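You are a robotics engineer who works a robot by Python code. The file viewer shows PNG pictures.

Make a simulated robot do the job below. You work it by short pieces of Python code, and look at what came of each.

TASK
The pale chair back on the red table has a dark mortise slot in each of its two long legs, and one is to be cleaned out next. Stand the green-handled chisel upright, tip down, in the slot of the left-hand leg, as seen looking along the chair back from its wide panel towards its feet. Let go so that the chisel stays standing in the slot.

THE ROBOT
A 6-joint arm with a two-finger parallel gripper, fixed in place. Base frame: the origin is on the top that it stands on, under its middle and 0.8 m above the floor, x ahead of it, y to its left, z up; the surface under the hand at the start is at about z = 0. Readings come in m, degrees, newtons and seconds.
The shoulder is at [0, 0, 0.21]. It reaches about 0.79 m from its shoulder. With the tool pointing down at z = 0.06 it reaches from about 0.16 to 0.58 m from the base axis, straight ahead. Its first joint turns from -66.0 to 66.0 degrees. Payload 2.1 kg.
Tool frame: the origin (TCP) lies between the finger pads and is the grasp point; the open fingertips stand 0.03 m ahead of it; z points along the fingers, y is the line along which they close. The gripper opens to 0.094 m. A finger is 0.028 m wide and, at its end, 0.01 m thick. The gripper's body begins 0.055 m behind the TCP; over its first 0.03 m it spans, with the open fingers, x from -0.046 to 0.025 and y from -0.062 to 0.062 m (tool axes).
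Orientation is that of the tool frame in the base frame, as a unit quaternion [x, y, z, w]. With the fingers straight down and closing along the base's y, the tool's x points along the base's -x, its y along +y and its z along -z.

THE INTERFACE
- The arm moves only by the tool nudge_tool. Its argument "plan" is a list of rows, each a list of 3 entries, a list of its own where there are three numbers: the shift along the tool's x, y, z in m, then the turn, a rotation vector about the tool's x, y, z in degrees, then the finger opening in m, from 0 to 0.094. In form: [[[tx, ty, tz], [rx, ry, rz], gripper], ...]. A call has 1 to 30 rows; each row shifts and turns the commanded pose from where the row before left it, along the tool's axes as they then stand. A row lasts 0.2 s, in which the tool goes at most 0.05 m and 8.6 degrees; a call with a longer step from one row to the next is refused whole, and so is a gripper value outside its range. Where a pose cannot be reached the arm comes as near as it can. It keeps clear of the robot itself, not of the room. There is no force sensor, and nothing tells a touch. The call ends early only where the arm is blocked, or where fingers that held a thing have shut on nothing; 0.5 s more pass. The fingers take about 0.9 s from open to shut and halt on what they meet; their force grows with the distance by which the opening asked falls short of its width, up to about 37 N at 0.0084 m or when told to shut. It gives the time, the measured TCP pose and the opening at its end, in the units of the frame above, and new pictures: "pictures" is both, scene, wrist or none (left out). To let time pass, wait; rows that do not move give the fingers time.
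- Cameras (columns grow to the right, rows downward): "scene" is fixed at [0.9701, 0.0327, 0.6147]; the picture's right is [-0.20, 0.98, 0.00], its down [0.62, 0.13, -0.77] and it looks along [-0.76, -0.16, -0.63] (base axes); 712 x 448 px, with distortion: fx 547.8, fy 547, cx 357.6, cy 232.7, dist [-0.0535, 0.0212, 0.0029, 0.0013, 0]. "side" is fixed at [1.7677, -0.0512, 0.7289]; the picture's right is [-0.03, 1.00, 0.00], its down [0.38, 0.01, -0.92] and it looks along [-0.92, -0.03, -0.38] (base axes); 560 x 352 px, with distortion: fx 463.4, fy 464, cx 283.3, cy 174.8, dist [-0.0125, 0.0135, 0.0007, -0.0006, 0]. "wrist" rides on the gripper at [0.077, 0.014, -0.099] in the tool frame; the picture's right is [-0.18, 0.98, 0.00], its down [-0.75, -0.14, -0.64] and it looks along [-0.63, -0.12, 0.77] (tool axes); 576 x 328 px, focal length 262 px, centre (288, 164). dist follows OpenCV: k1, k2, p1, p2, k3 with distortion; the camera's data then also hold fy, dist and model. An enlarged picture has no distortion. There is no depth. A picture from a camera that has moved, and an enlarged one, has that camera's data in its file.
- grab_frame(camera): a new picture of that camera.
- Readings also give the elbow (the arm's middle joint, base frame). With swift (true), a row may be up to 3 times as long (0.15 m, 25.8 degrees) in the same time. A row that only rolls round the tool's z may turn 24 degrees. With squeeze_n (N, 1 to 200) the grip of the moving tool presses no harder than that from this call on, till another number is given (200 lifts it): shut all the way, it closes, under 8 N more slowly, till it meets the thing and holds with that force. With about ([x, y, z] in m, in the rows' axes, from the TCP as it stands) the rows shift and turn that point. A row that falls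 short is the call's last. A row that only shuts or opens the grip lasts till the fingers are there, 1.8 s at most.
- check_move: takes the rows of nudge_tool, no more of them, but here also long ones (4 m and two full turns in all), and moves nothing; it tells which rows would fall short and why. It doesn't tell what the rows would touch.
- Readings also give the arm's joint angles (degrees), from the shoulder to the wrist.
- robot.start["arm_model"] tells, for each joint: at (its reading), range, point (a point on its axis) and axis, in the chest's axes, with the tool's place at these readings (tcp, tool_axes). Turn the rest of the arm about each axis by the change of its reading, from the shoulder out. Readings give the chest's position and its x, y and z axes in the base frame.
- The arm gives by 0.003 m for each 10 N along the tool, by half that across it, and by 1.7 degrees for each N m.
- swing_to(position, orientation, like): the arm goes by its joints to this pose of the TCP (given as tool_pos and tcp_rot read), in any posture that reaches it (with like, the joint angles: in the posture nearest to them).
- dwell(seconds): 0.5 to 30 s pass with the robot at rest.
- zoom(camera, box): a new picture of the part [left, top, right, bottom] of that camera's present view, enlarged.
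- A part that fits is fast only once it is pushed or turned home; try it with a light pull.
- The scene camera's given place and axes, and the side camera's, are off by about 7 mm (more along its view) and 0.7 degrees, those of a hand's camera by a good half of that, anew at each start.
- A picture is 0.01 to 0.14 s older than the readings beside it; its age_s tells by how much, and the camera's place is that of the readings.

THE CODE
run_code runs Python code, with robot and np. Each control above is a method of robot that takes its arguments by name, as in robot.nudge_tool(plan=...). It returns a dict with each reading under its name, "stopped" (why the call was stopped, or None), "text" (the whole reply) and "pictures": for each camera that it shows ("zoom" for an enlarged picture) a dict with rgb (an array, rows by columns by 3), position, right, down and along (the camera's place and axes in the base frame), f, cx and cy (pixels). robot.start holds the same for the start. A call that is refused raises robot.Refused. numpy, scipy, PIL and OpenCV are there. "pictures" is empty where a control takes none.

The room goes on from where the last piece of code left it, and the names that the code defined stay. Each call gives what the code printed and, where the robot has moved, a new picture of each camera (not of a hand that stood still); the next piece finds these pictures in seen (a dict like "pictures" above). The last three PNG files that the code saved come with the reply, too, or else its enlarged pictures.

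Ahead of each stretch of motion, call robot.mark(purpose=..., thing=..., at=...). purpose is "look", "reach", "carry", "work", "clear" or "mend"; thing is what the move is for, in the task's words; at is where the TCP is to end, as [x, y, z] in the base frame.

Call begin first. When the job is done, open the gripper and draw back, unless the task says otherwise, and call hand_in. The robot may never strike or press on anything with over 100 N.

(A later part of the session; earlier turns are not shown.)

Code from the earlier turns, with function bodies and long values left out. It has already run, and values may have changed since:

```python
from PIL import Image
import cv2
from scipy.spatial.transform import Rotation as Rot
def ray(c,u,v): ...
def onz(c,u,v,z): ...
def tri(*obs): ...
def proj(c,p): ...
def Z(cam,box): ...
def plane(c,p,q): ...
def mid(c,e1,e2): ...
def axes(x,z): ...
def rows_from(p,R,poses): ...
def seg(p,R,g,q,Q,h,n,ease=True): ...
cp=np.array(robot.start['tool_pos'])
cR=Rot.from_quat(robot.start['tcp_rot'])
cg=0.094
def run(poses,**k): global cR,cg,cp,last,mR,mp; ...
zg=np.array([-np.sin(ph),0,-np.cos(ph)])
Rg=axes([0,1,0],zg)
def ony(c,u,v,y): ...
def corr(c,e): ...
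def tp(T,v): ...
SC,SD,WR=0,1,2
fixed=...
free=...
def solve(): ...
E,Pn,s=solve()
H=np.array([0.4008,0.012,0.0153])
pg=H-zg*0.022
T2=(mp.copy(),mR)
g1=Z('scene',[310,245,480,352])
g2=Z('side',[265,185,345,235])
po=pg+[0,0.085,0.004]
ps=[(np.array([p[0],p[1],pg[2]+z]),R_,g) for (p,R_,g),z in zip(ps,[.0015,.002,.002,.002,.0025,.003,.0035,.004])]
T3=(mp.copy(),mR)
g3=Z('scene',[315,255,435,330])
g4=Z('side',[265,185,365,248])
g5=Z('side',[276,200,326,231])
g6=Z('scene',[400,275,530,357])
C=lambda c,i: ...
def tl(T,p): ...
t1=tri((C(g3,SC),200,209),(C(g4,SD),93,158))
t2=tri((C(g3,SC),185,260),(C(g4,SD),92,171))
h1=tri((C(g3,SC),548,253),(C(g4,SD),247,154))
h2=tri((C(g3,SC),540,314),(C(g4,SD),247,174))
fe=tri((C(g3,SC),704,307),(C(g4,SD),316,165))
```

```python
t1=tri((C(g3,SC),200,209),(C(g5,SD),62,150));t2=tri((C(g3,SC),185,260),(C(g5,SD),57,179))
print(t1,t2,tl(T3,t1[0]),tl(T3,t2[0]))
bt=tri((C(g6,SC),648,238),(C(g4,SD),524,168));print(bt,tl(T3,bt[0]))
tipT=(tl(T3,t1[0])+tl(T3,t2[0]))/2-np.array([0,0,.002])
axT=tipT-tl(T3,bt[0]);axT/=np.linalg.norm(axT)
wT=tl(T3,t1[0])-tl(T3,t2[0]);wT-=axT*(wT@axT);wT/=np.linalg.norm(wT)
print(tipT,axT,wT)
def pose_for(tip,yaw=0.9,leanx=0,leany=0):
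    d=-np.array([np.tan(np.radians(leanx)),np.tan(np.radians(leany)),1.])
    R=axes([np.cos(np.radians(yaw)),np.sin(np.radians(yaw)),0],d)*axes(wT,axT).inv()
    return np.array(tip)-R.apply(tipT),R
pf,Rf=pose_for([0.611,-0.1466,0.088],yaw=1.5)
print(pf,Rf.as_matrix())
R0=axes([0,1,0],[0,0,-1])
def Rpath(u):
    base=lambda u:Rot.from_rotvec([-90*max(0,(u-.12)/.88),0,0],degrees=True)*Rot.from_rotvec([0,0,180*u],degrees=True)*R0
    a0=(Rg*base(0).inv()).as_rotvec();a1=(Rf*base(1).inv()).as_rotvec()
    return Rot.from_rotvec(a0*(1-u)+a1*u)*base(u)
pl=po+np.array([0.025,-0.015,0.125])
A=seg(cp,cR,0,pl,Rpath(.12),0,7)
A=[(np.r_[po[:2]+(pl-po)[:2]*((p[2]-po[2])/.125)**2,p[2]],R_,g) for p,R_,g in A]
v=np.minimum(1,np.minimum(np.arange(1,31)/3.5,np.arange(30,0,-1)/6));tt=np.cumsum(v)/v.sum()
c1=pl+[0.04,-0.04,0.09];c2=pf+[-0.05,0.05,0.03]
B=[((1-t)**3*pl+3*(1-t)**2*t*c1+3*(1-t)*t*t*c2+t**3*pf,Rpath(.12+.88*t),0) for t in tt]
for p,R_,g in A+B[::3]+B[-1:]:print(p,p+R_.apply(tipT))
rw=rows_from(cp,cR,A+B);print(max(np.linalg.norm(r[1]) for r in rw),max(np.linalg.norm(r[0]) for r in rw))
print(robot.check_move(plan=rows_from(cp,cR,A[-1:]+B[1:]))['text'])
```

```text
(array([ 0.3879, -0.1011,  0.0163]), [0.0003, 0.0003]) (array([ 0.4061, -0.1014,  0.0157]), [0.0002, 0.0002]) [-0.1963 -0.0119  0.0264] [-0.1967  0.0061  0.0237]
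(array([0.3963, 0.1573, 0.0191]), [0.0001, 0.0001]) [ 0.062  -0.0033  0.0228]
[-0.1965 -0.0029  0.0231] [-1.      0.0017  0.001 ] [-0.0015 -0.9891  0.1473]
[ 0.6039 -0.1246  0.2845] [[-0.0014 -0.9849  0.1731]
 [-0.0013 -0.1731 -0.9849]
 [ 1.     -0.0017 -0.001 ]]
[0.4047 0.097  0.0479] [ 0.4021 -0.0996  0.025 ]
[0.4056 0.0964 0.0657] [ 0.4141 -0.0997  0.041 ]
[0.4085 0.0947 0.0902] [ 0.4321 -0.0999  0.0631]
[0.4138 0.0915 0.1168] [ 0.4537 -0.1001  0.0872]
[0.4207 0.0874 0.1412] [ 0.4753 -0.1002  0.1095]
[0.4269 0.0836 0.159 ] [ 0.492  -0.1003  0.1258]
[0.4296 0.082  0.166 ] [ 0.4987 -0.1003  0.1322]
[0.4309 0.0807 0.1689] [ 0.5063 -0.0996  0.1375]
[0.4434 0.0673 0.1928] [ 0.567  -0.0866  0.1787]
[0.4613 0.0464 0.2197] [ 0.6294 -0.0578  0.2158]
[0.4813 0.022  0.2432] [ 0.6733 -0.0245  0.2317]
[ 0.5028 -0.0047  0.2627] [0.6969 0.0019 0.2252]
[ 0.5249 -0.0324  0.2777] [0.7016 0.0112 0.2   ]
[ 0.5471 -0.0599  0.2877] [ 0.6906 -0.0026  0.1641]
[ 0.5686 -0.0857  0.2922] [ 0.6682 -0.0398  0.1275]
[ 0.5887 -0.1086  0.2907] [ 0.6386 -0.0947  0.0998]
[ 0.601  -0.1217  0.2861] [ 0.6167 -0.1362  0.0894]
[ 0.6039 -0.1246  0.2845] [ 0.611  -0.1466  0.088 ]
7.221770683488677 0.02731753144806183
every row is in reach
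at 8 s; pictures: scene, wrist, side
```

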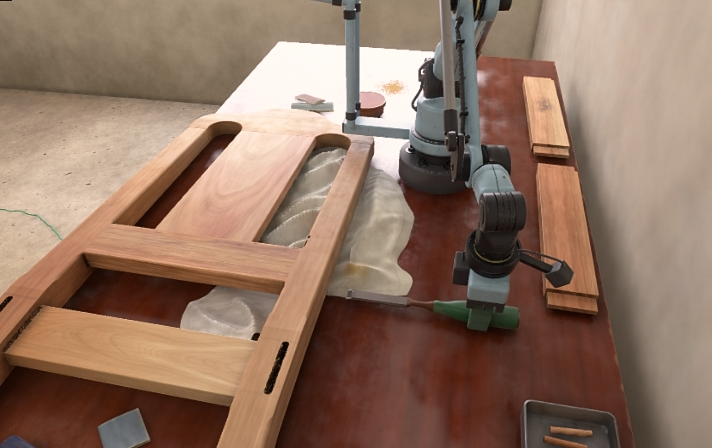

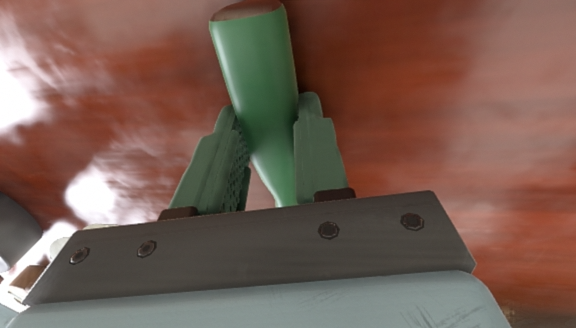

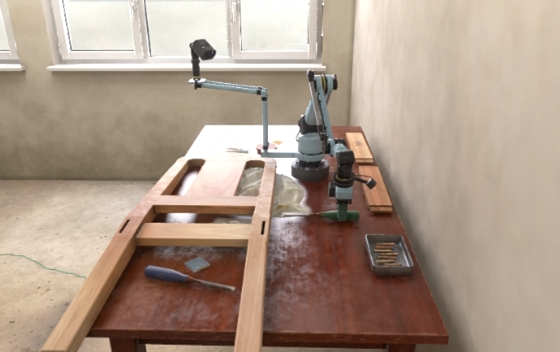

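```python
robot.mark(purpose='carry',thing='green-handled chisel',at=pf.tolist())
run(A)
if last['stopped'] is None and last['width']>0.027: run(B)
T4=(mp.copy(),mR)
k1=Z('scene',[208,315,348,403]);k2=Z('side',[238,207,288,238]);k3=Z('side',[185,135,345,240])
```

```text
t: 10.1
tool_pos: [0.4288, 0.0812, 0.1671]
tcp_rot: [0.553, 0.829, -0.045, -0.065]
width: 0.0301
joint angles: [-9.9, 30.2, 0.0, 105.2, 1.6, 99.0, 77.4]
elbow: [0.1245, 0.0204, 0.4244]
joints allow a turn about the tool's z of: [90.0, -250.0]
chest position: [-0.0005, -0.0006, 0.2099]
chest axes: [[1.0, 0.0, 0.0], [0.0, 1.0, 0.0], [0.0, 0.0, 1.0]]
stopped None err [-0.0008 -0.0008  0.0011] [-0.1053  0.2814 -0.203 ]
t: 16.4
tool_pos: [0.6029, -0.1241, 0.2847]
tcp_rot: [0.542, -0.455, 0.541, 0.455]
width: 0.0301
joint angles: [-6.8, 64.4, 0.0, 97.7, -89.9, 86.9, -90.0]
elbow: [0.2244, 0.028, 0.3192]
joints allow a turn about the tool's z of: [260.0, -80.0]
chest position: [-0.0005, -0.0006, 0.2099]
chest axes: [[1.0, 0.0, 0.0], [0.0, 1.0, 0.0], [0.0, 0.0, 1.0]]
stopped None err [-0.001   0.0005  0.0002] [-0.0232  0.1448 -0.0488]
at 16 s; pictures: scene, wrist, side, 044_zoom.png, 045_zoom.png, 046_zoom.png
```

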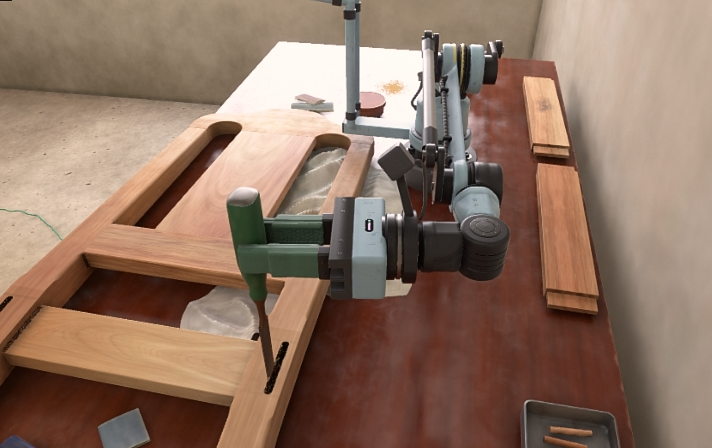

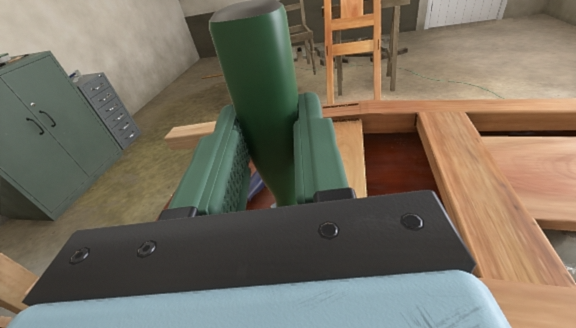

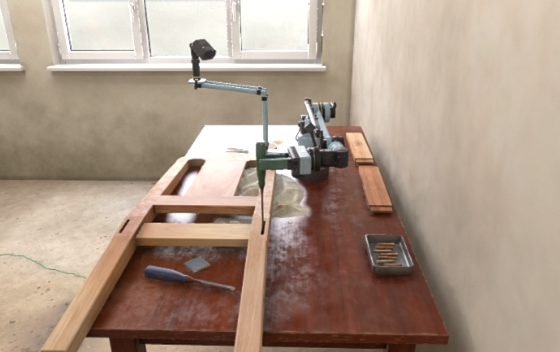

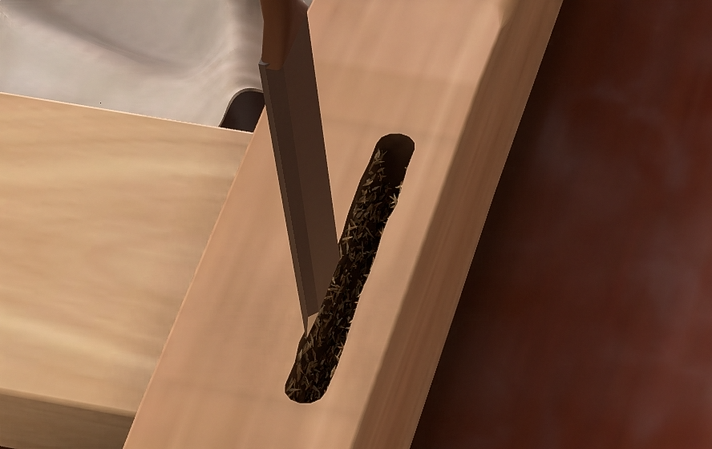

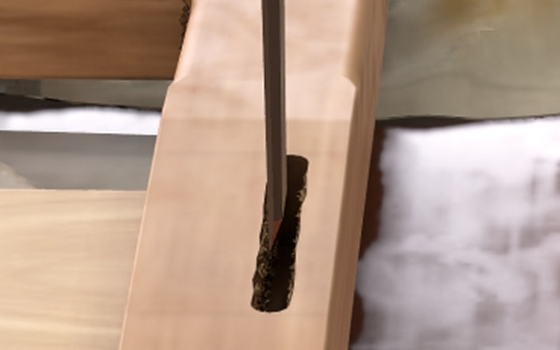

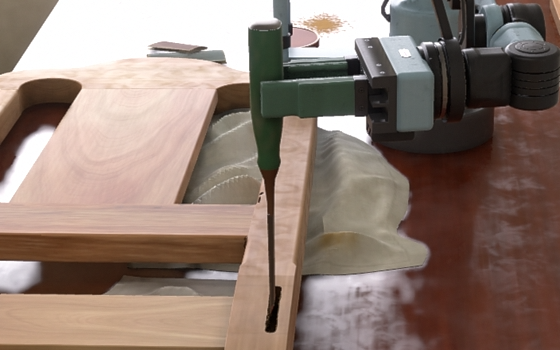

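```python
k4=Z('scene',[235,345,315,395])
print('tip +x corner',tri((C(k1,SC),306,338),(C(k2,SD),270,246)))
print('shoulder +x corner',tri((C(k1,SC),259,63),(C(k3,SD),265,208)))
print('butt',tri((C(seen['scene'],SC),244,196),(C(k3,SD),264,23)))
print('ferrule',tri((C(seen['scene'],SC),259,298),(C(k3,SD),268,166)))
print('pred tip',tp(T4,tipT),'pred butt',tp(T4,tipT-axT*.2585))
print('slot',tri((C(k1,SC),397,134),(C(k2,SD),291,155)),tri((C(k1,SC),302,403),(C(k2,SD),270,312)))
def up(c,box,name,s=4,gam=.6):
    im=c['rgb'][box[1]:box[3],box[0]:box[2]].astype(float)/255
    Image.fromarray((im**gam*255).astype(np.uint8)).resize(((box[2]-box[0])*s,(box[3]-box[1])*s),Image.BICUBIC).save(name)
up(k2,[220,140,340,320],'a.png');up(k1,[260,230,400,410],'b.png')
```

```text
tip +x corner (array([ 0.6221, -0.1466,  0.0852]), [0.0005, 0.0005])
shoulder +x corner (array([ 0.6228, -0.1481,  0.1829]), [0.0024, 0.0024])
butt (array([ 0.6022, -0.15  ,  0.3375]), [0.0007, 0.0007])
ferrule (array([ 0.6123, -0.1467,  0.2166]), [0.0017, 0.0017])
pred tip [ 0.6095 -0.1462  0.0882] pred butt [ 0.6102 -0.1461  0.3467]
slot (array([ 0.5516, -0.1472,  0.0741]), [0.0002, 0.0002]) (array([ 0.6298, -0.1463,  0.0706]), [0.0004, 0.0004])
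at 16 s; pictures: a.png, b.png
```

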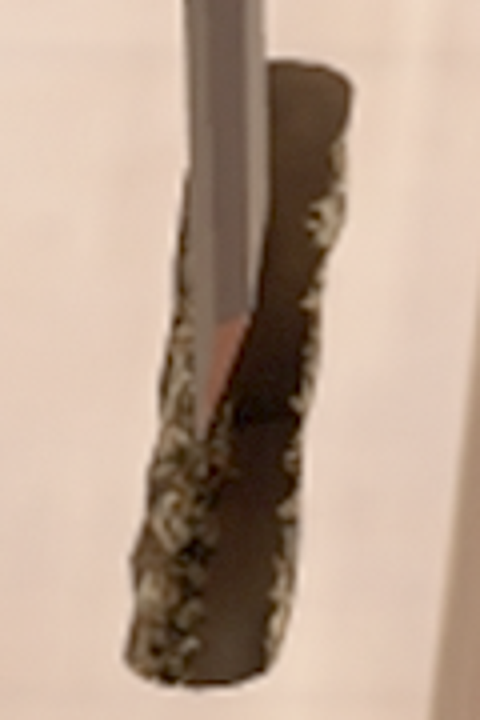

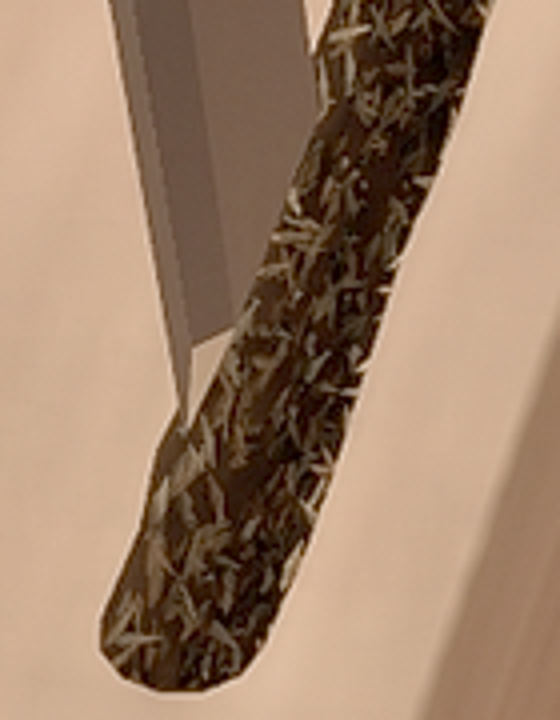

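```python
k5=Z('scene',[160,175,390,320]);k6=Z('side',[225,137,315,194])
for c_,i in((k5,SC),(k6,SD)):
    print(proj(C(c_,i),tp(T4,[0,.025,.0295])),proj(C(c_,i),tp(T4,tipT-axT*.2585)))
```

```text
[280.6406 162.1458] [259.471   55.7365]
[209.3934 130.0079] [228.3482  17.1316]
at 16 s; pictures: 049_zoom.png, 050_zoom.png
```

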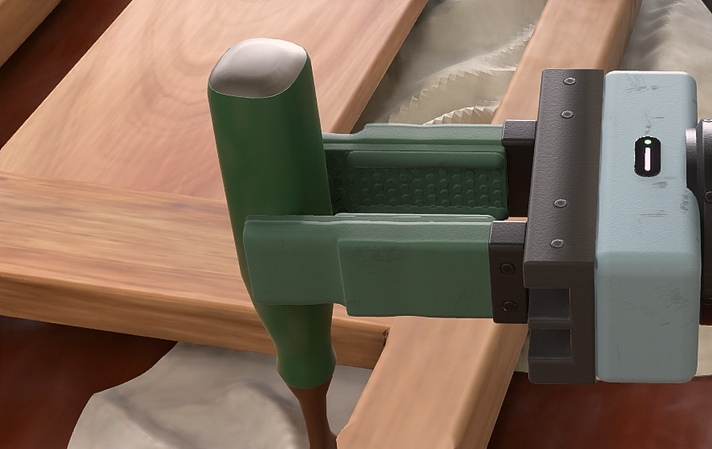

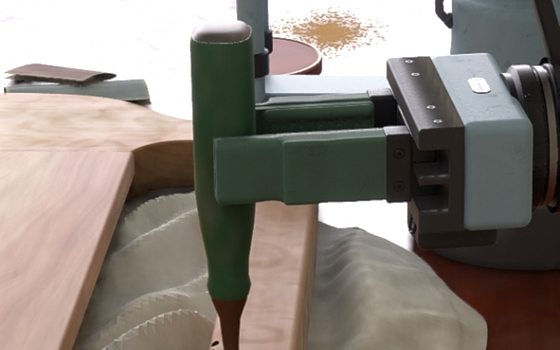

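```python
fixed+=[(SC,k5,248,262,tp(T4,[0,-.025,.0295]),.001),(SD,k6,215,172,tp(T4,[0,-.025,.0295]),.001),
(SC,g1,456,330,tp(T2,[0,.025,.029]),.001),(SD,g2,355,260,tp(T2,[0,.025,.029]),.001),(SC,g6,419,301,tp(T3,[0,.025,.029]),.001),(SD,g4,429,201,tp(T3,[0,.025,.029]),.001)]
free['b4']=[(SC,k5,258,68),(SD,k6,222,32)]
free['t4']=[(SC,k1,306.5,338),(SD,k2,270.5,248)]
free['s0']+=[(SC,k1,397,134),(SD,k2,293,155)];free['s1']+=[(SC,k1,303,403),(SD,k2,270,312)]
free['t3a']=[(SC,g3,200,209),(SD,g5,62,150)];free['t3b']=[(SC,g3,185,260),(SD,g5,57,179)];free['b3']=[(SC,g6,646,238),(SD,g4,524,168)]
E,Pn,s=solve();print(E,s.cost,np.round(s.fun,1),sep='\n')
for k,v in Pn.items():print(k,v)
print(tl(T4,Pn['b4']),tl(T3,Pn['b3']));print(tl(T4,Pn['t4']),tl(T3,Pn['t3a']),tl(T3,Pn['t3b']))
def onx(c,u,v,x):
    o,d=ray(c,u,v); return o+d*(x-o[0])/d[0]
K2=C(k2,SD)
print('blade',[onx(K2,u,v,x) for u,v,x in [(261.5,2,.621),(269,218,.621),(282.5,219,.616),(287,190,.607)]])
for v,u1,u2 in [(302,251.5,291),(280,253,294.5),(260,257,294.5),(240,260,296),(220,262,299)]:print(onz(K2,u1,v,.071),onz(K2,u2,v,.071))
```

```text
[[ 0.0001  0.0003 -0.0097  0.0066  0.0009 -0.    ]
 [ 0.0076  0.0045 -0.0053  0.0039 -0.0055 -0.0015]
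 [ 0.0077  0.0018  0.0033  0.0074  0.0034 -0.0101]]
39.53535457103966
[ 0.   0.1 -1.2  0.7  0.1 -0.   1.5  0.9 -0.7  0.4 -0.6 -0.2  2.6  0.6
  0.7  1.4  0.6 -1.9  0.8 -1.3  0.8 -1.1 -0.4 -0.5 -0.7  0.7 -0.2  0.1
 -2.   0.4  1.1  0.3  1.1 -0.6 -0.5 -0.4  0.6  0.3 -1.  -1.  -1.4 -0.1
 -0.2  0.5  1.1 -1.  -1.5 -0.5 -1.1 -0.4 -1.4  0.8 -1.7  1.   0.9  0.3
  0.1 -0.  -0.3 -0.4 -1.1  1.1 -0.1  0.2  0.8  0.  -0.5  0.7 -0.4  0.8
  0.9 -0.9  1.2  0.8  0.7  0.3  1.  -2.2 -1.8 -1.   0.8  0.   0.1  0.5
  0.8 -0.1 -1.1  0.4 -0.  -0.3  0.3  0.5 -0.2 -0.5  0.3  0.6  0.   0.
 -0.  -0.  -0.3 -0.2  0.4  0.2  0.3  0.2 -0.3 -0.1 -0.3 -0.1  0.3  0.1
  0.3  0.  -0.3  0.   0.9  0.3 -0.   1.9 -0.2]
fer [ 0.3994 -0.0542  0.0133]
sh [ 0.3899 -0.0958  0.0139]
cl [ 0.3659 -0.0139  0.0008]
butt [0.4    0.0701 0.0161]
s0 [ 0.5497 -0.1479  0.0729]
s1 [ 0.6281 -0.1468  0.0697]
b4 [ 0.6065 -0.148   0.3383]
t4 [ 0.6208 -0.147   0.0844]
t3a [ 0.387  -0.1024  0.0157]
t3b [ 0.4052 -0.1027  0.0152]
b3 [0.3959 0.155  0.0176]
[0.0537 0.0006 0.0241] [ 0.0597 -0.0035  0.0243]
[-0.2003 -0.0138  0.0258] [-0.1976 -0.0127  0.0271] [-0.198   0.0053  0.0244]
blade [array([ 0.621 , -0.1483,  0.1539]), array([ 0.621 , -0.1475,  0.0932]), array([ 0.616 , -0.1445,  0.0902]), array([ 0.607 , -0.144 ,  0.0937])]
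[ 0.6247 -0.1521  0.071 ] [ 0.6243 -0.1421  0.071 ]
[ 0.6134 -0.1526  0.071 ] [ 0.613 -0.142  0.071]
[ 0.603  -0.1525  0.071 ] [ 0.6026 -0.1428  0.071 ]
[ 0.5924 -0.1526  0.071 ] [ 0.5921 -0.1432  0.071 ]
[ 0.5817 -0.1529  0.071 ] [ 0.5814 -0.1433  0.071 ]
at 16 s; pictures: none, as the robot has not moved
```

```python
def about_tip(d,rv):
    tip=cp+cR.apply(tipT);R=Rot.from_rotvec(rv,degrees=True)*cR
    return tip+np.array(d)-R.apply(tipT),R
p5,R5=about_tip([0.002,-0.0007,-0.035],[-0.5,2.7,0])
ps=seg(cp,cR,0,p5,R5,0,10)
ck=robot.check_move(plan=rows_from(cp,cR,ps))['text'];print(ck)
if 'every row' in ck:
    robot.mark(purpose='carry',thing='green-handled chisel into the slot of the left-hand leg',at=p5.tolist())
    run(ps);T5=(mp.copy(),mR)
    m1=Z('scene',[208,315,348,403]);m2=Z('side',[238,207,288,238]);m3=Z('side',[185,135,345,240])
```

```text
every row is in reach
t: 18.9
tool_pos: [0.6146, -0.1224, 0.2491]
tcp_rot: [0.554, -0.443, 0.529, 0.466]
width: 0.0301
joint angles: [-6.8, 72.2, 0.0, 98.2, -89.6, 87.0, -92.7]
elbow: [0.2376, 0.0277, 0.2853]
joints allow a turn about the tool's z of: [260.0, -80.0]
chest position: [-0.0005, -0.0006, 0.2099]
chest axes: [[1.0, 0.0, 0.0], [0.0, 1.0, 0.0], [0.0, 0.0, 1.0]]
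stopped None err [-0.0005  0.0012 -0.0003] [0.3001 0.1326 0.0073]
at 19 s; pictures: scene, wrist, side, 053_zoom.png, 054_zoom.png, 055_zoom.png
```

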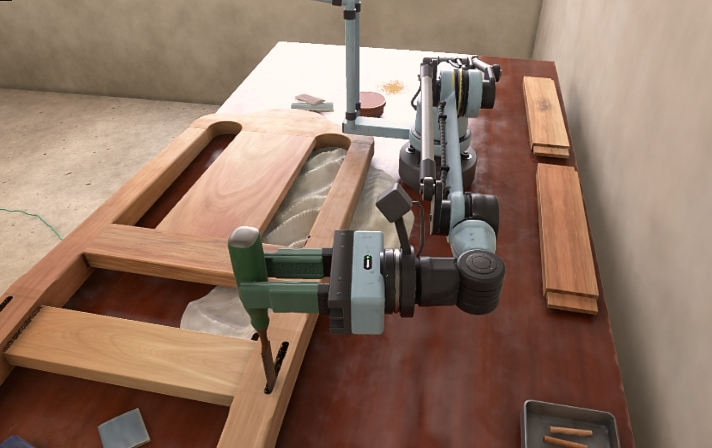

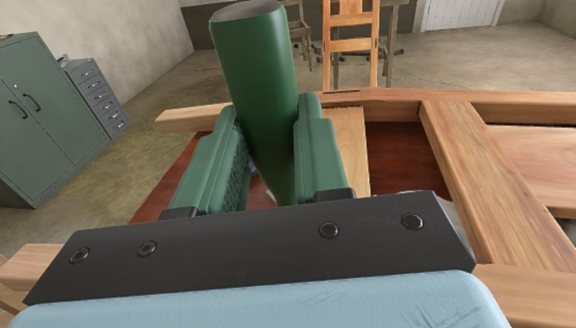

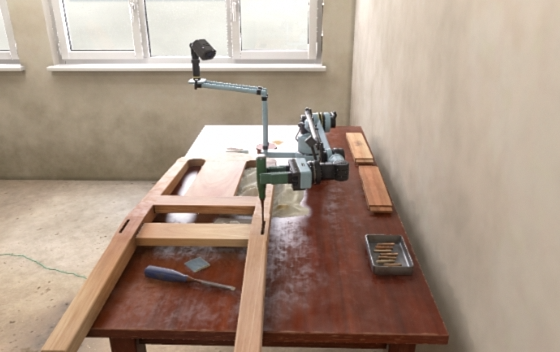

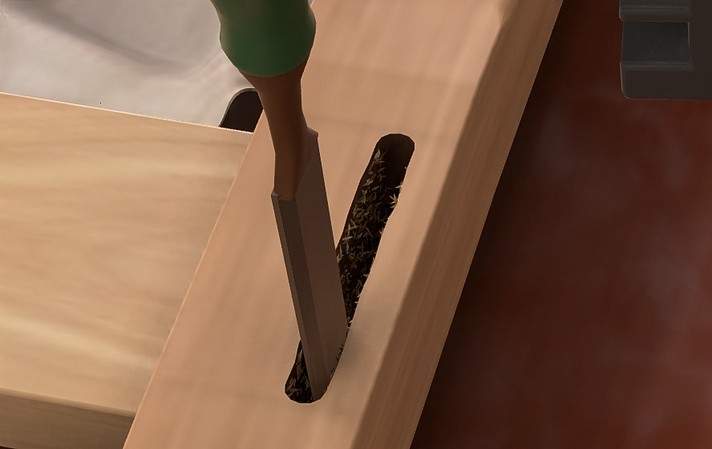

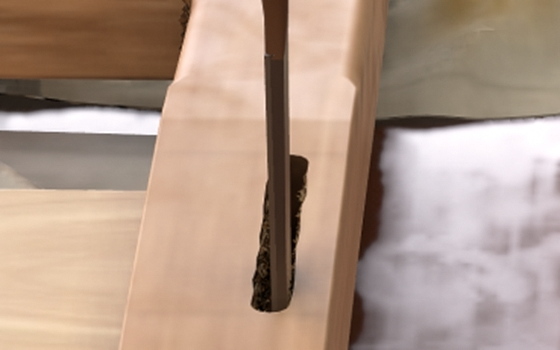

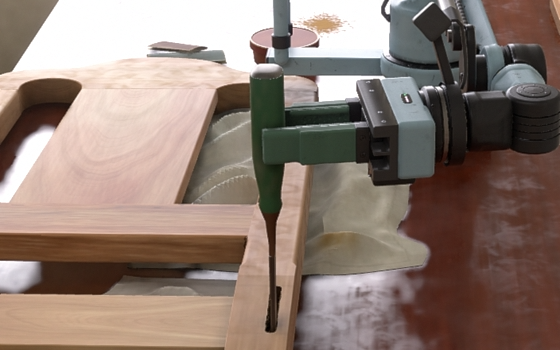

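```python
W5=seen['wrist']
o1_,n1=plane(C(m1,SC),(272,197),(312,398));o2_,n2=plane(C(m2,SD),(264.5,58),(272,306))
def edge(z):
    return np.linalg.solve([n1[:2],n2[:2]],[n1@o1_-n1[2]*z,n2@o2_-n2[2]*z])
print(edge(.07),edge(.14),'shoulder',tri((C(m1,SC),272,194),(C(m2,SD),264.5,56)))
p6,R6=about_tip([0.001,-0.0006,-0.007],[-1.2,0,0])
robot.mark(purpose='carry',thing='green-handled chisel into the slot of the left-hand leg',at=p6.tolist())
run(seg(cp,cR,0,p6,R6,0,5));T6=(mp.copy(),mR)
n1_=Z('scene',[208,315,348,403]);n2_=Z('side',[238,207,288,238])
print(tp(T5,tipT),tp(T6,tipT))
```

```text
[ 0.6227 -0.1471] [ 0.6242 -0.1475] shoulder (array([ 0.6243, -0.1474,  0.1406]), [0.0001, 0.0001])
t: 20.2
tool_pos: [0.6156, -0.1201, 0.2431]
tcp_rot: [0.546, -0.436, 0.536, 0.473]
width: 0.0301
joint angles: [-7.1, 73.8, 0.0, 99.5, -91.3, 87.2, -92.7]
elbow: [0.2378, 0.0268, 0.28]
joints allow a turn about the tool's z of: [260.0, -80.0]
chest position: [-0.0005, -0.0006, 0.2099]
chest axes: [[1.0, 0.0, 0.0001], [0.0, 1.0, 0.0], [-0.0001, 0.0, 1.0]]
stopped None err [-0.0005 -0.      0.0012] [-0.1517 -0.0677 -0.0057]
[ 0.612  -0.1451  0.0525] [ 0.6137 -0.1484  0.0473]
at 20 s; pictures: scene, wrist, side, 058_zoom.png, 059_zoom.png
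```

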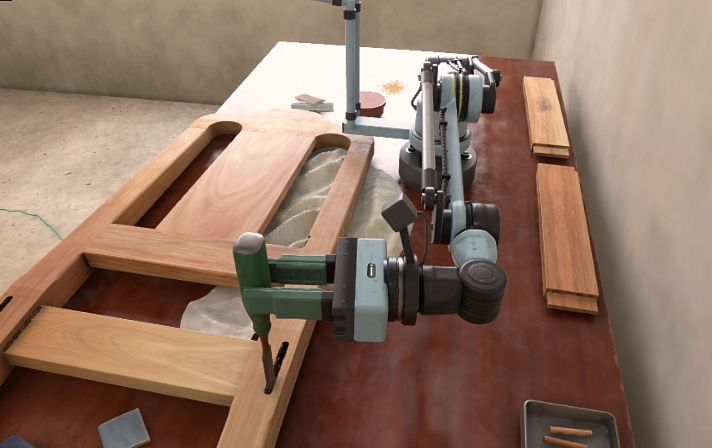

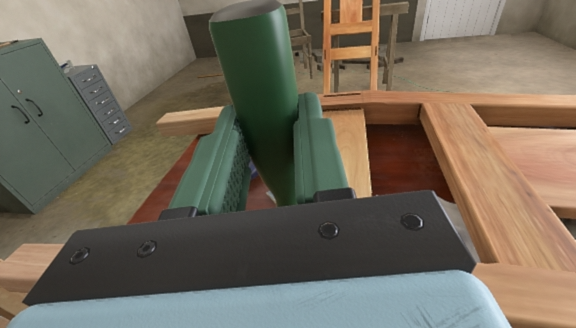

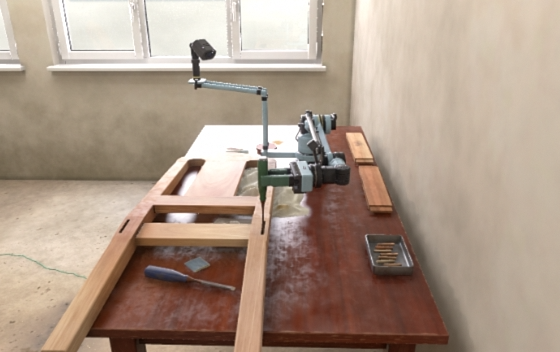

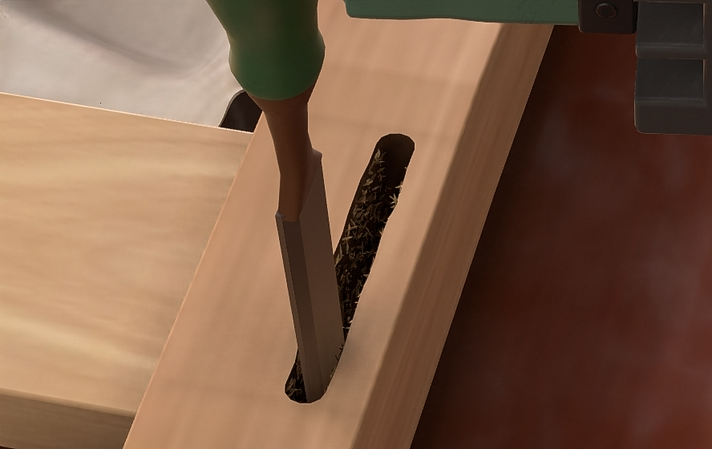

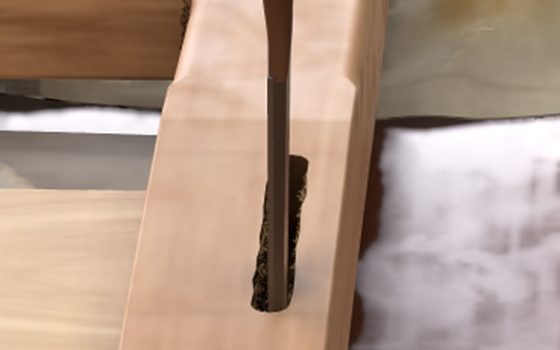

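```python
W6=seen['wrist']
def shift(A,B,box):
    f=lambda c:cv2.cvtColor(c['rgb'][box[1]:box[3],box[0]:box[2]],cv2.COLOR_RGB2GRAY).astype(np.float32)
    w=np.eye(2,3,dtype=np.float32)
    cc,w=cv2.findTransformECC(f(A),f(B),w,cv2.MOTION_TRANSLATION,(3,100,1e-5),None,3);return cc,w[:,2]
print(shift(W5,W6,[215,3,283,60]),shift(W5,W6,[300,205,430,245]))
print('shoulder',tri((C(n1_,SC),276,214),(C(n2_,SD),267.5,78)))
o1_,n1=plane(C(n1_,SC),(276,217),(308,401));o2_,n2=plane(C(n2_,SD),(267.5,80),(269,306));print(edge(.07),edge(.135))
im=np.hstack([W5['rgb'][0:130,190:330],W6['rgb'][0:130,190:330]]);Image.fromarray(im).resize((1120,520),Image.BICUBIC).save('a.png')
up(n2_,[220,140,340,320],'b.png')
```

```text
(0.9214762874945157, array([ 0.3002, -0.0309], dtype=float32)) (0.9962176454793459, array([ 0.0116, -0.0019], dtype=float32))
shoulder (array([ 0.6252, -0.1468,  0.135 ]), [0.0, 0.0])
[ 0.6234 -0.1478] [ 0.6254 -0.1468]
at 20 s; pictures: a.png, b.png
```

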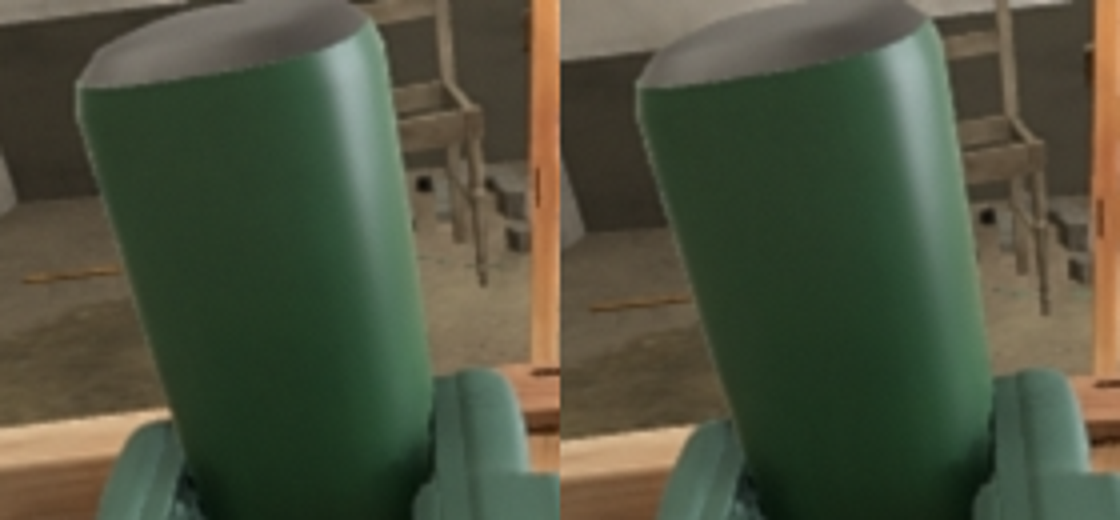

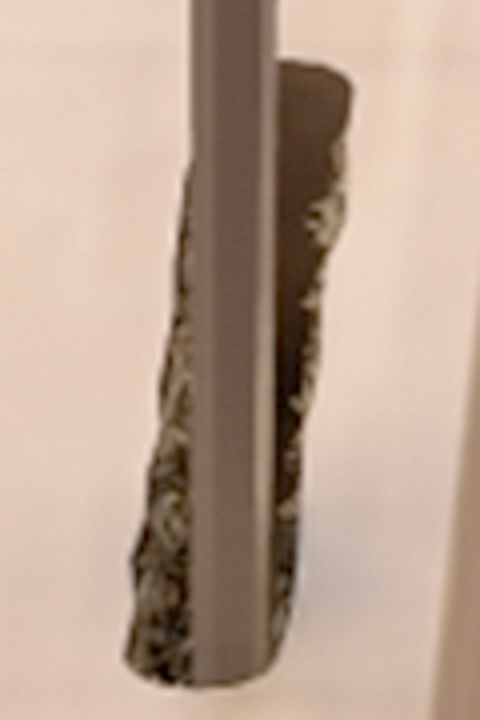

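```python
p7,R7=about_tip([0.002,0.0013,-0.003],[0,0,0])
robot.mark(purpose='carry',thing='green-handled chisel into the slot of the left-hand leg',at=p7.tolist())
run([(cp+[0.0013,0.0009,-0.0004],R7,0),(cp+[0.002,0.0013,-0.0016],R7,0),(p7,R7,0)]);T7=(mp.copy(),mR)
q1=Z('scene',[208,315,348,403]);q2=Z('side',[238,207,288,238])
print(tp(T7,tipT));print(shift(n2_,q2,[262,55,296,100]),shift(n1_,q1,[270,135,330,240]))
```

```text
t: 21.0
tool_pos: [0.6177, -0.1185, 0.2431]
tcp_rot: [0.545, -0.432, 0.537, 0.479]
width: 0.0301
joint angles: [-7.3, 75.0, 0.0, 98.9, -91.9, 87.5, -93.2]
elbow: [0.2369, 0.03, 0.2738]
joints allow a turn about the tool's z of: [260.0, -80.0]
chest position: [-0.0005, -0.0006, 0.2099]
chest axes: [[1.0, 0.0, 0.0002], [0.0, 1.0, 0.0], [-0.0002, 0.0, 1.0]]
stopped None err [-0.0004  0.0003  0.0042] [-0.8768  0.3249 -0.1187]
[ 0.6144 -0.1493  0.0477]
(0.9974045880339434, array([3.9501, 1.7129], dtype=float32)) (0.9954268794157323, array([4.0682, 2.5615], dtype=float32))
at 21 s; pictures: scene, wrist, side, 062_zoom.png, 063_zoom.png
```

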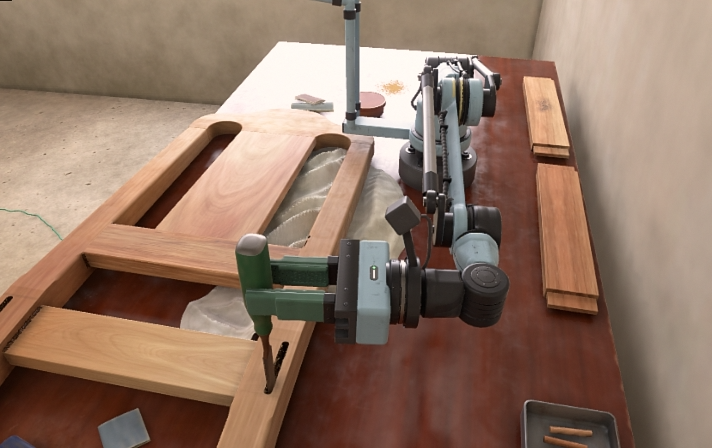

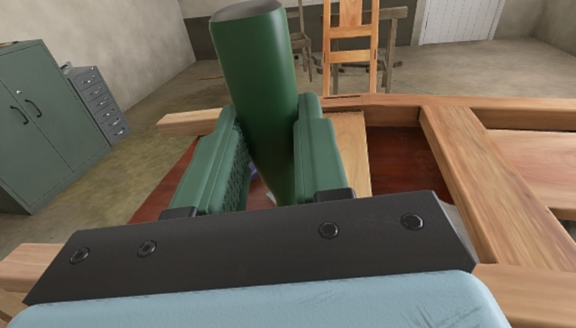

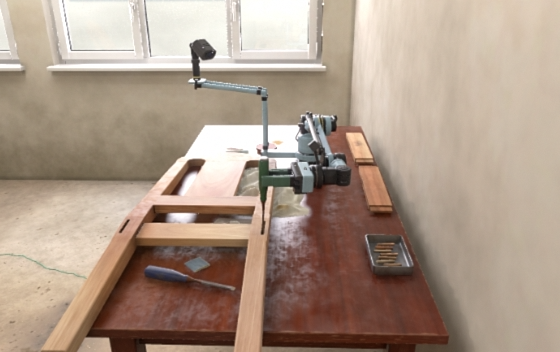

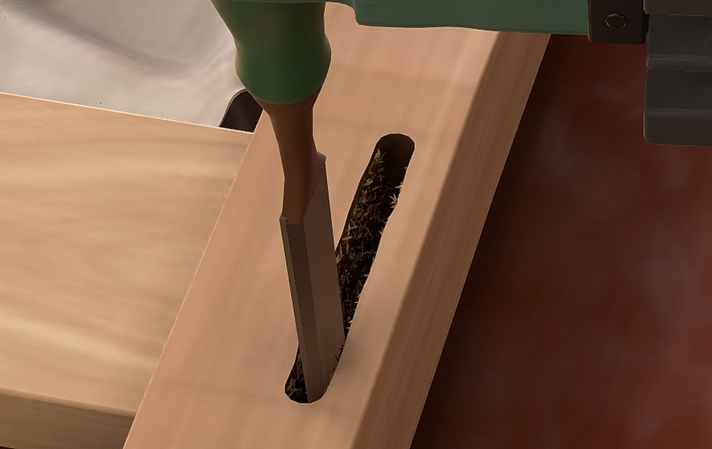

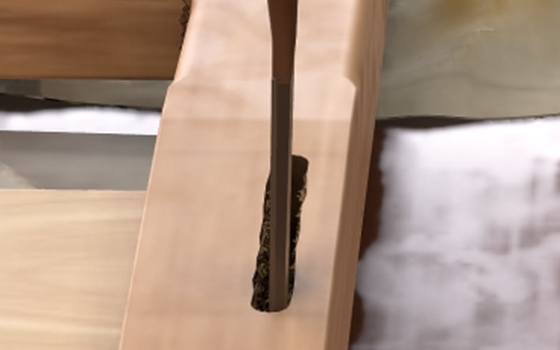

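```python
p8,R8=about_tip([0.0003,0.0005,0.0046],[-0.8,0,0])
robot.mark(purpose='carry',thing='green-handled chisel into the slot of the left-hand leg',at=p8.tolist())
run(seg(cp,cR,0,p8,R8,0,3));T8=(mp.copy(),mR)
r1=Z('scene',[208,315,348,403]);r2=Z('side',[238,207,288,238])
print(tp(T8,tipT));print(shift(q2,r2,[262,55,299,100]),shift(q1,r1,[270,135,335,240]))
```

```text
t: 21.9
tool_pos: [0.6186, -0.1147, 0.2426]
tcp_rot: [0.543, -0.431, 0.538, 0.479]
width: 0.0301
joint angles: [-7.6, 75.6, 0.0, 98.6, -92.2, 87.7, -93.1]
elbow: [0.2389, 0.0314, 0.2717]
joints allow a turn about the tool's z of: [260.0, -80.0]
chest position: [-0.0005, -0.0006, 0.2099]
chest axes: [[1.0, 0.0, 0.0], [0.0, 1.0, 0.0], [0.0, 0.0, 1.0]]
stopped None err [ 0.0002  0.0009 -0.0005] [-0.2975  0.1933 -0.1033]
[ 0.6157 -0.1462  0.0473]
(0.9990002466079267, array([7.7956, 1.1038], dtype=float32)) (0.9974362356084991, array([7.8137, 4.0954], dtype=float32))
at 22 s; pictures: scene, wrist, side, 066_zoom.png, 067_zoom.png
```

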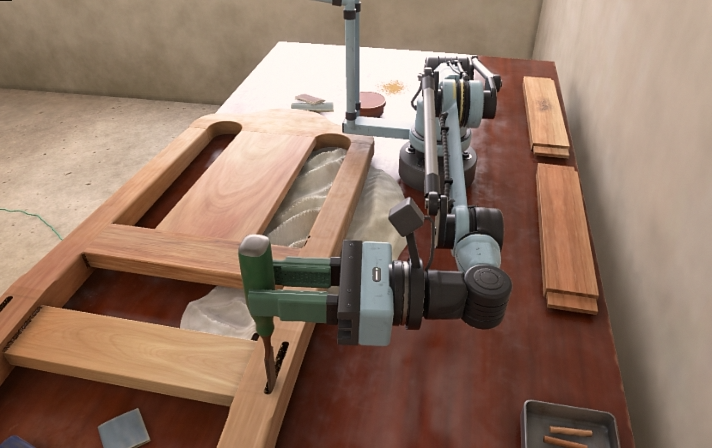

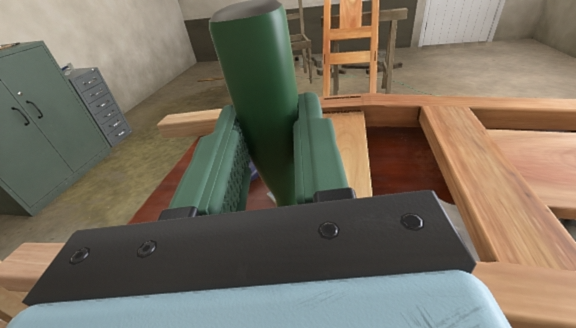

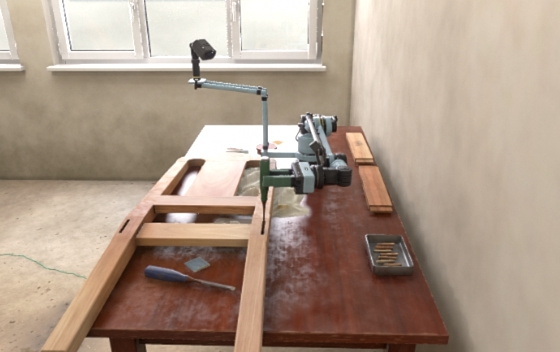

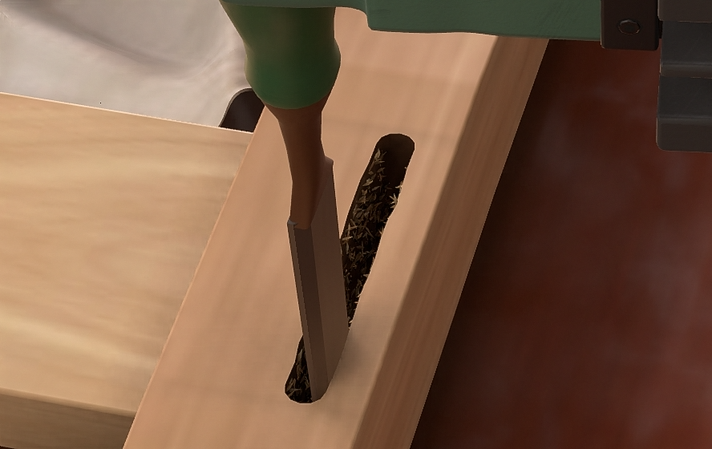

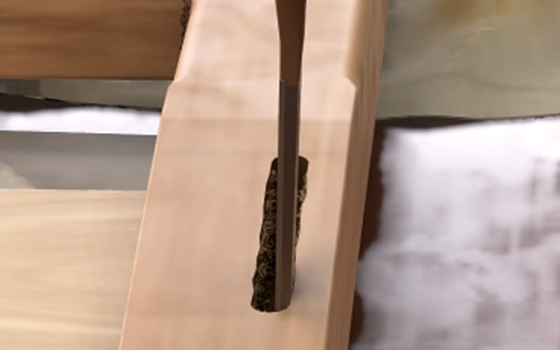

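```python
robot.mark(purpose='clear',thing='green-handled chisel',at=cp.tolist())
run([(cp,cR,g) for g in (0.028,0.032,0.036,0.042,0.05,0.06)])
u1=Z('scene',[208,315,348,403]);u3=Z('side',[185,135,345,240])
```

```text
t: 24.4
tool_pos: [0.6184, -0.1145, 0.2423]
tcp_rot: [0.544, -0.432, 0.537, 0.478]
width: 0.0599
joint angles: [-7.6, 75.4, 0.0, 98.7, -92.0, 87.7, -93.2]
elbow: [0.2394, 0.0338, 0.2727]
joints allow a turn about the tool's z of: [260.0, -80.0]
chest position: [-0.0005, -0.0006, 0.2099]
chest axes: [[1.0, 0.0, 0.0], [0.0, 1.0, 0.0], [0.0, 0.0, 1.0]]
stopped None err [-0.      0.0011 -0.0008] [-0.0692  0.2131 -0.109 ]
at 24 s; pictures: scene, wrist, side, 070_zoom.png, 071_zoom.png
```

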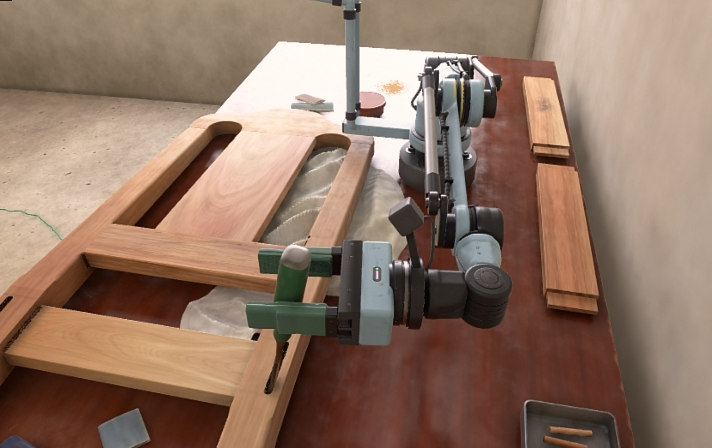

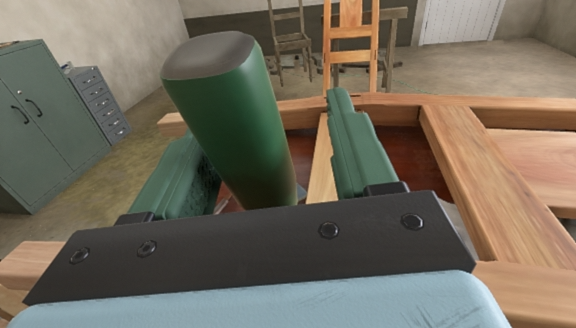

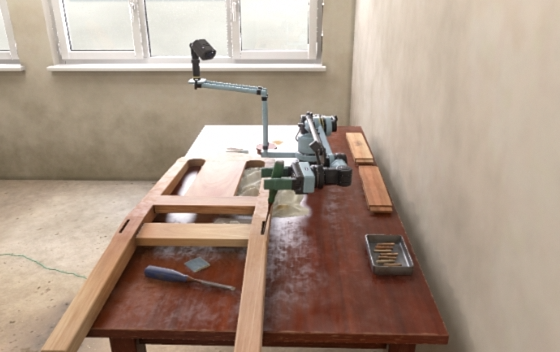

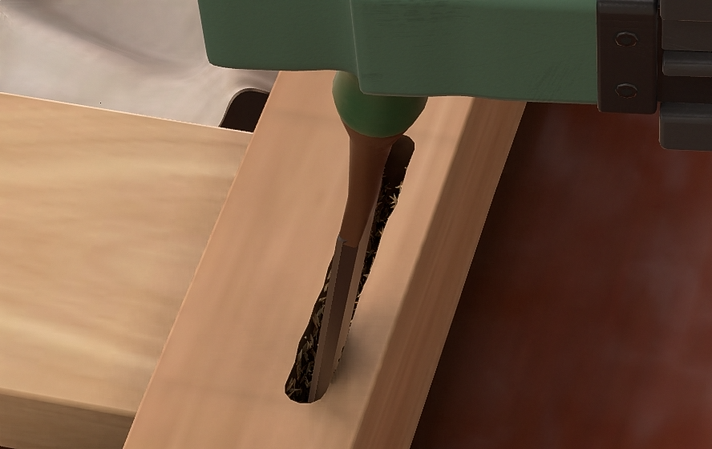

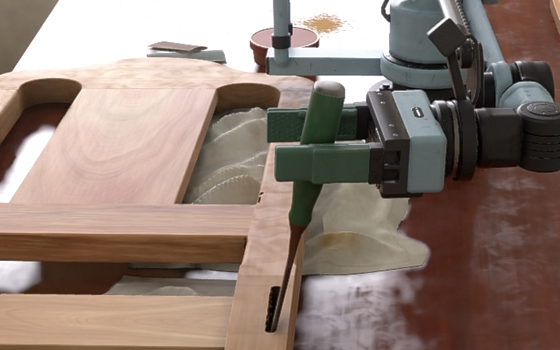

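```python
T9=(mp.copy(),mR)
u2=Z('side',[238,207,288,238]);u4=Z('scene',[225,235,385,336]);u5=Z('wrist',[100,20,440,214])
b9=tri((C(seen['scene'],SC),295.5,256),(C(u3,SD),329,88));print(b9,tl(T9,b9[0]))
print('shoulder',tri((C(u1,SC),337,236),(C(u3,SD),287,263)))
```

```text
(array([ 0.6235, -0.0968,  0.2911]), [0.0002, 0.0002]) [ 0.0497 -0.0052 -0.0149]
shoulder (array([ 0.6295, -0.1315,  0.1371]), [0.0004, 0.0004])
at 24 s; pictures: 073_zoom.png, 074_zoom.png, 075_zoom.png
```

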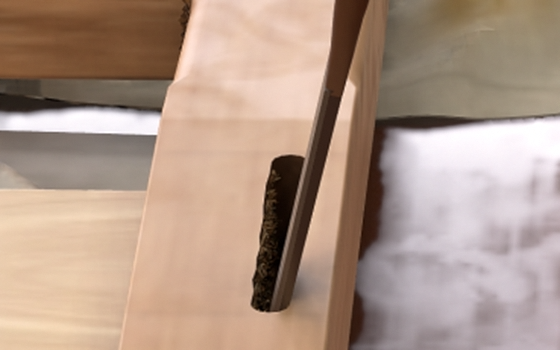

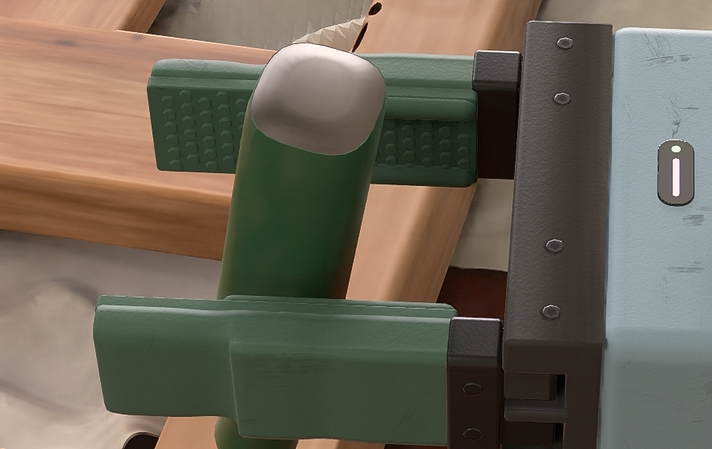

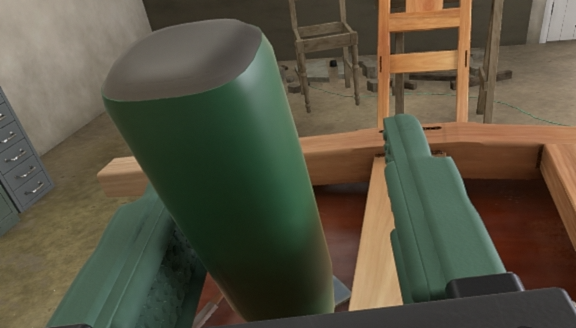

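```python
p10=cp+cR.apply([0.03,0,-0.13])
ps=seg(cp,cR,cg,p10,cR,0.094,9)
ps=[(p,R_,min(0.094,0.06+0.008*(i+1))) for i,(p,R_,g) in enumerate(ps)]
ck=robot.check_move(plan=rows_from(cp,cR,ps))['text'];print(ck)
if 'every row' in ck:
    robot.mark(purpose='clear',thing='green-handled chisel',at=p10.tolist())
    run(ps)
    v1=Z('scene',[150,225,450,414]);v2=Z('side',[238,207,288,238]);v3=Z('side',[185,135,345,240])
    print(shift(u2,v2,[305,70,350,130]))
```

```text
every row is in reach
t: 26.7
tool_pos: [0.5953, 0.013, 0.2663]
tcp_rot: [0.546, -0.43, 0.538, 0.477]
width: 0.0925
joint angles: [-20.1, 84.2, 0.0, 84.2, -92.0, 99.9, -93.6]
elbow: [0.233, 0.0841, 0.2349]
joints allow a turn about the tool's z of: [0.0, 0.0]
chest position: [-0.0005, -0.0006, 0.2099]
chest axes: [[1.0, 0.0, 0.0], [0.0, 1.0, 0.0], [0.0, 0.0, 1.0]]
stopped None err [-0.002  -0.0007 -0.0023] [-0.0706  0.3337  0.2312]
(0.9997626604115325, array([-0.0164,  0.0395], dtype=float32))
at 27 s; pictures: scene, wrist, side, 078_zoom.png, 079_zoom.png, 080_zoom.png
```

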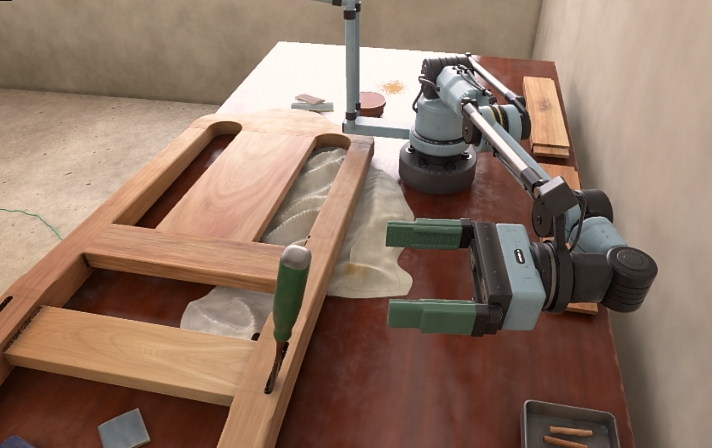

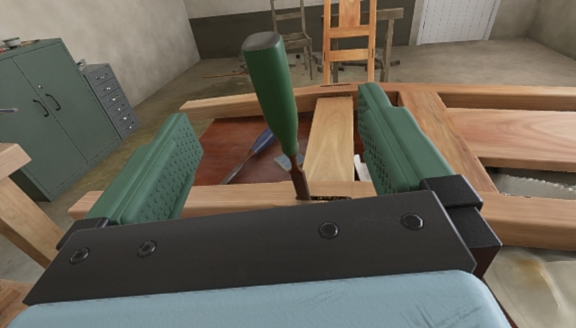

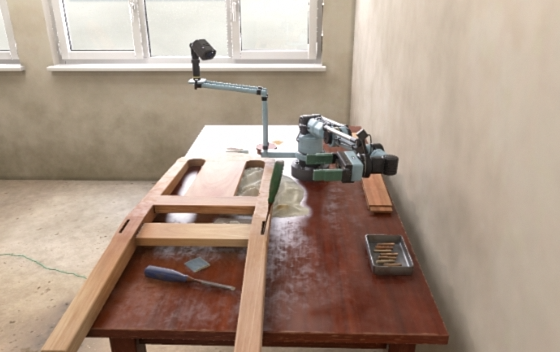

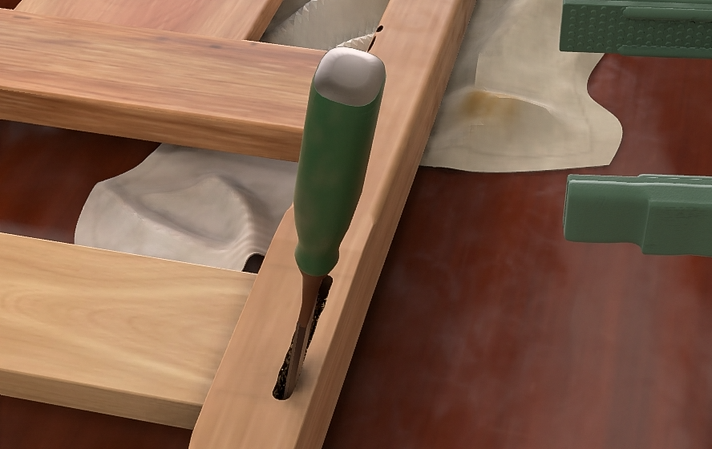

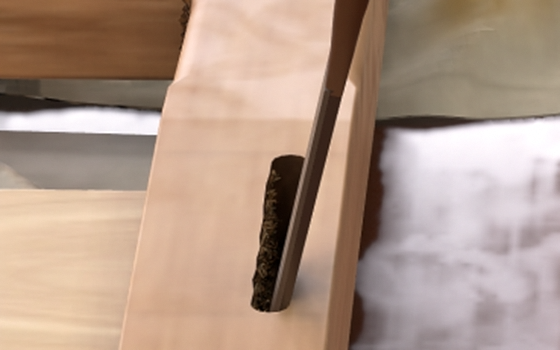

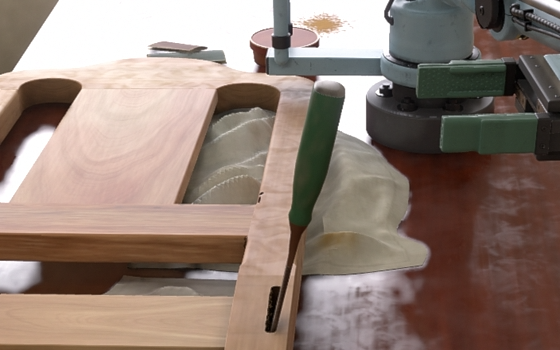

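```python
print(robot.dwell(seconds=4)['text'])
x1=Z('scene',[150,225,450,414]);x2=Z('side',[238,207,288,238])
print(shift(v1,x1,[305,45,395,130]),shift(v2,x2,[305,70,350,130]))
```

```text
t: 30.7
tool_pos: [0.5954, 0.0127, 0.2663]
tcp_rot: [0.546, -0.431, 0.538, 0.477]
width: 0.0925
joint angles: [-20.1, 84.2, 0.0, 84.2, -92.0, 99.9, -93.6]
elbow: [0.2323, 0.0836, 0.2388]
chest position: [-0.0005, -0.0006, 0.2099]
chest axes: [[1.0, 0.0, 0.0], [0.0, 1.0, 0.0], [0.0, 0.0, 1.0]]
(0.9999543074658316, array([0.0029, 0.0016], dtype=float32)) (0.9999776588957807, array([ 0.0192, -0.0359], dtype=float32))
at 31 s; pictures: scene, wrist, side, 083_zoom.png, 084_zoom.png
```

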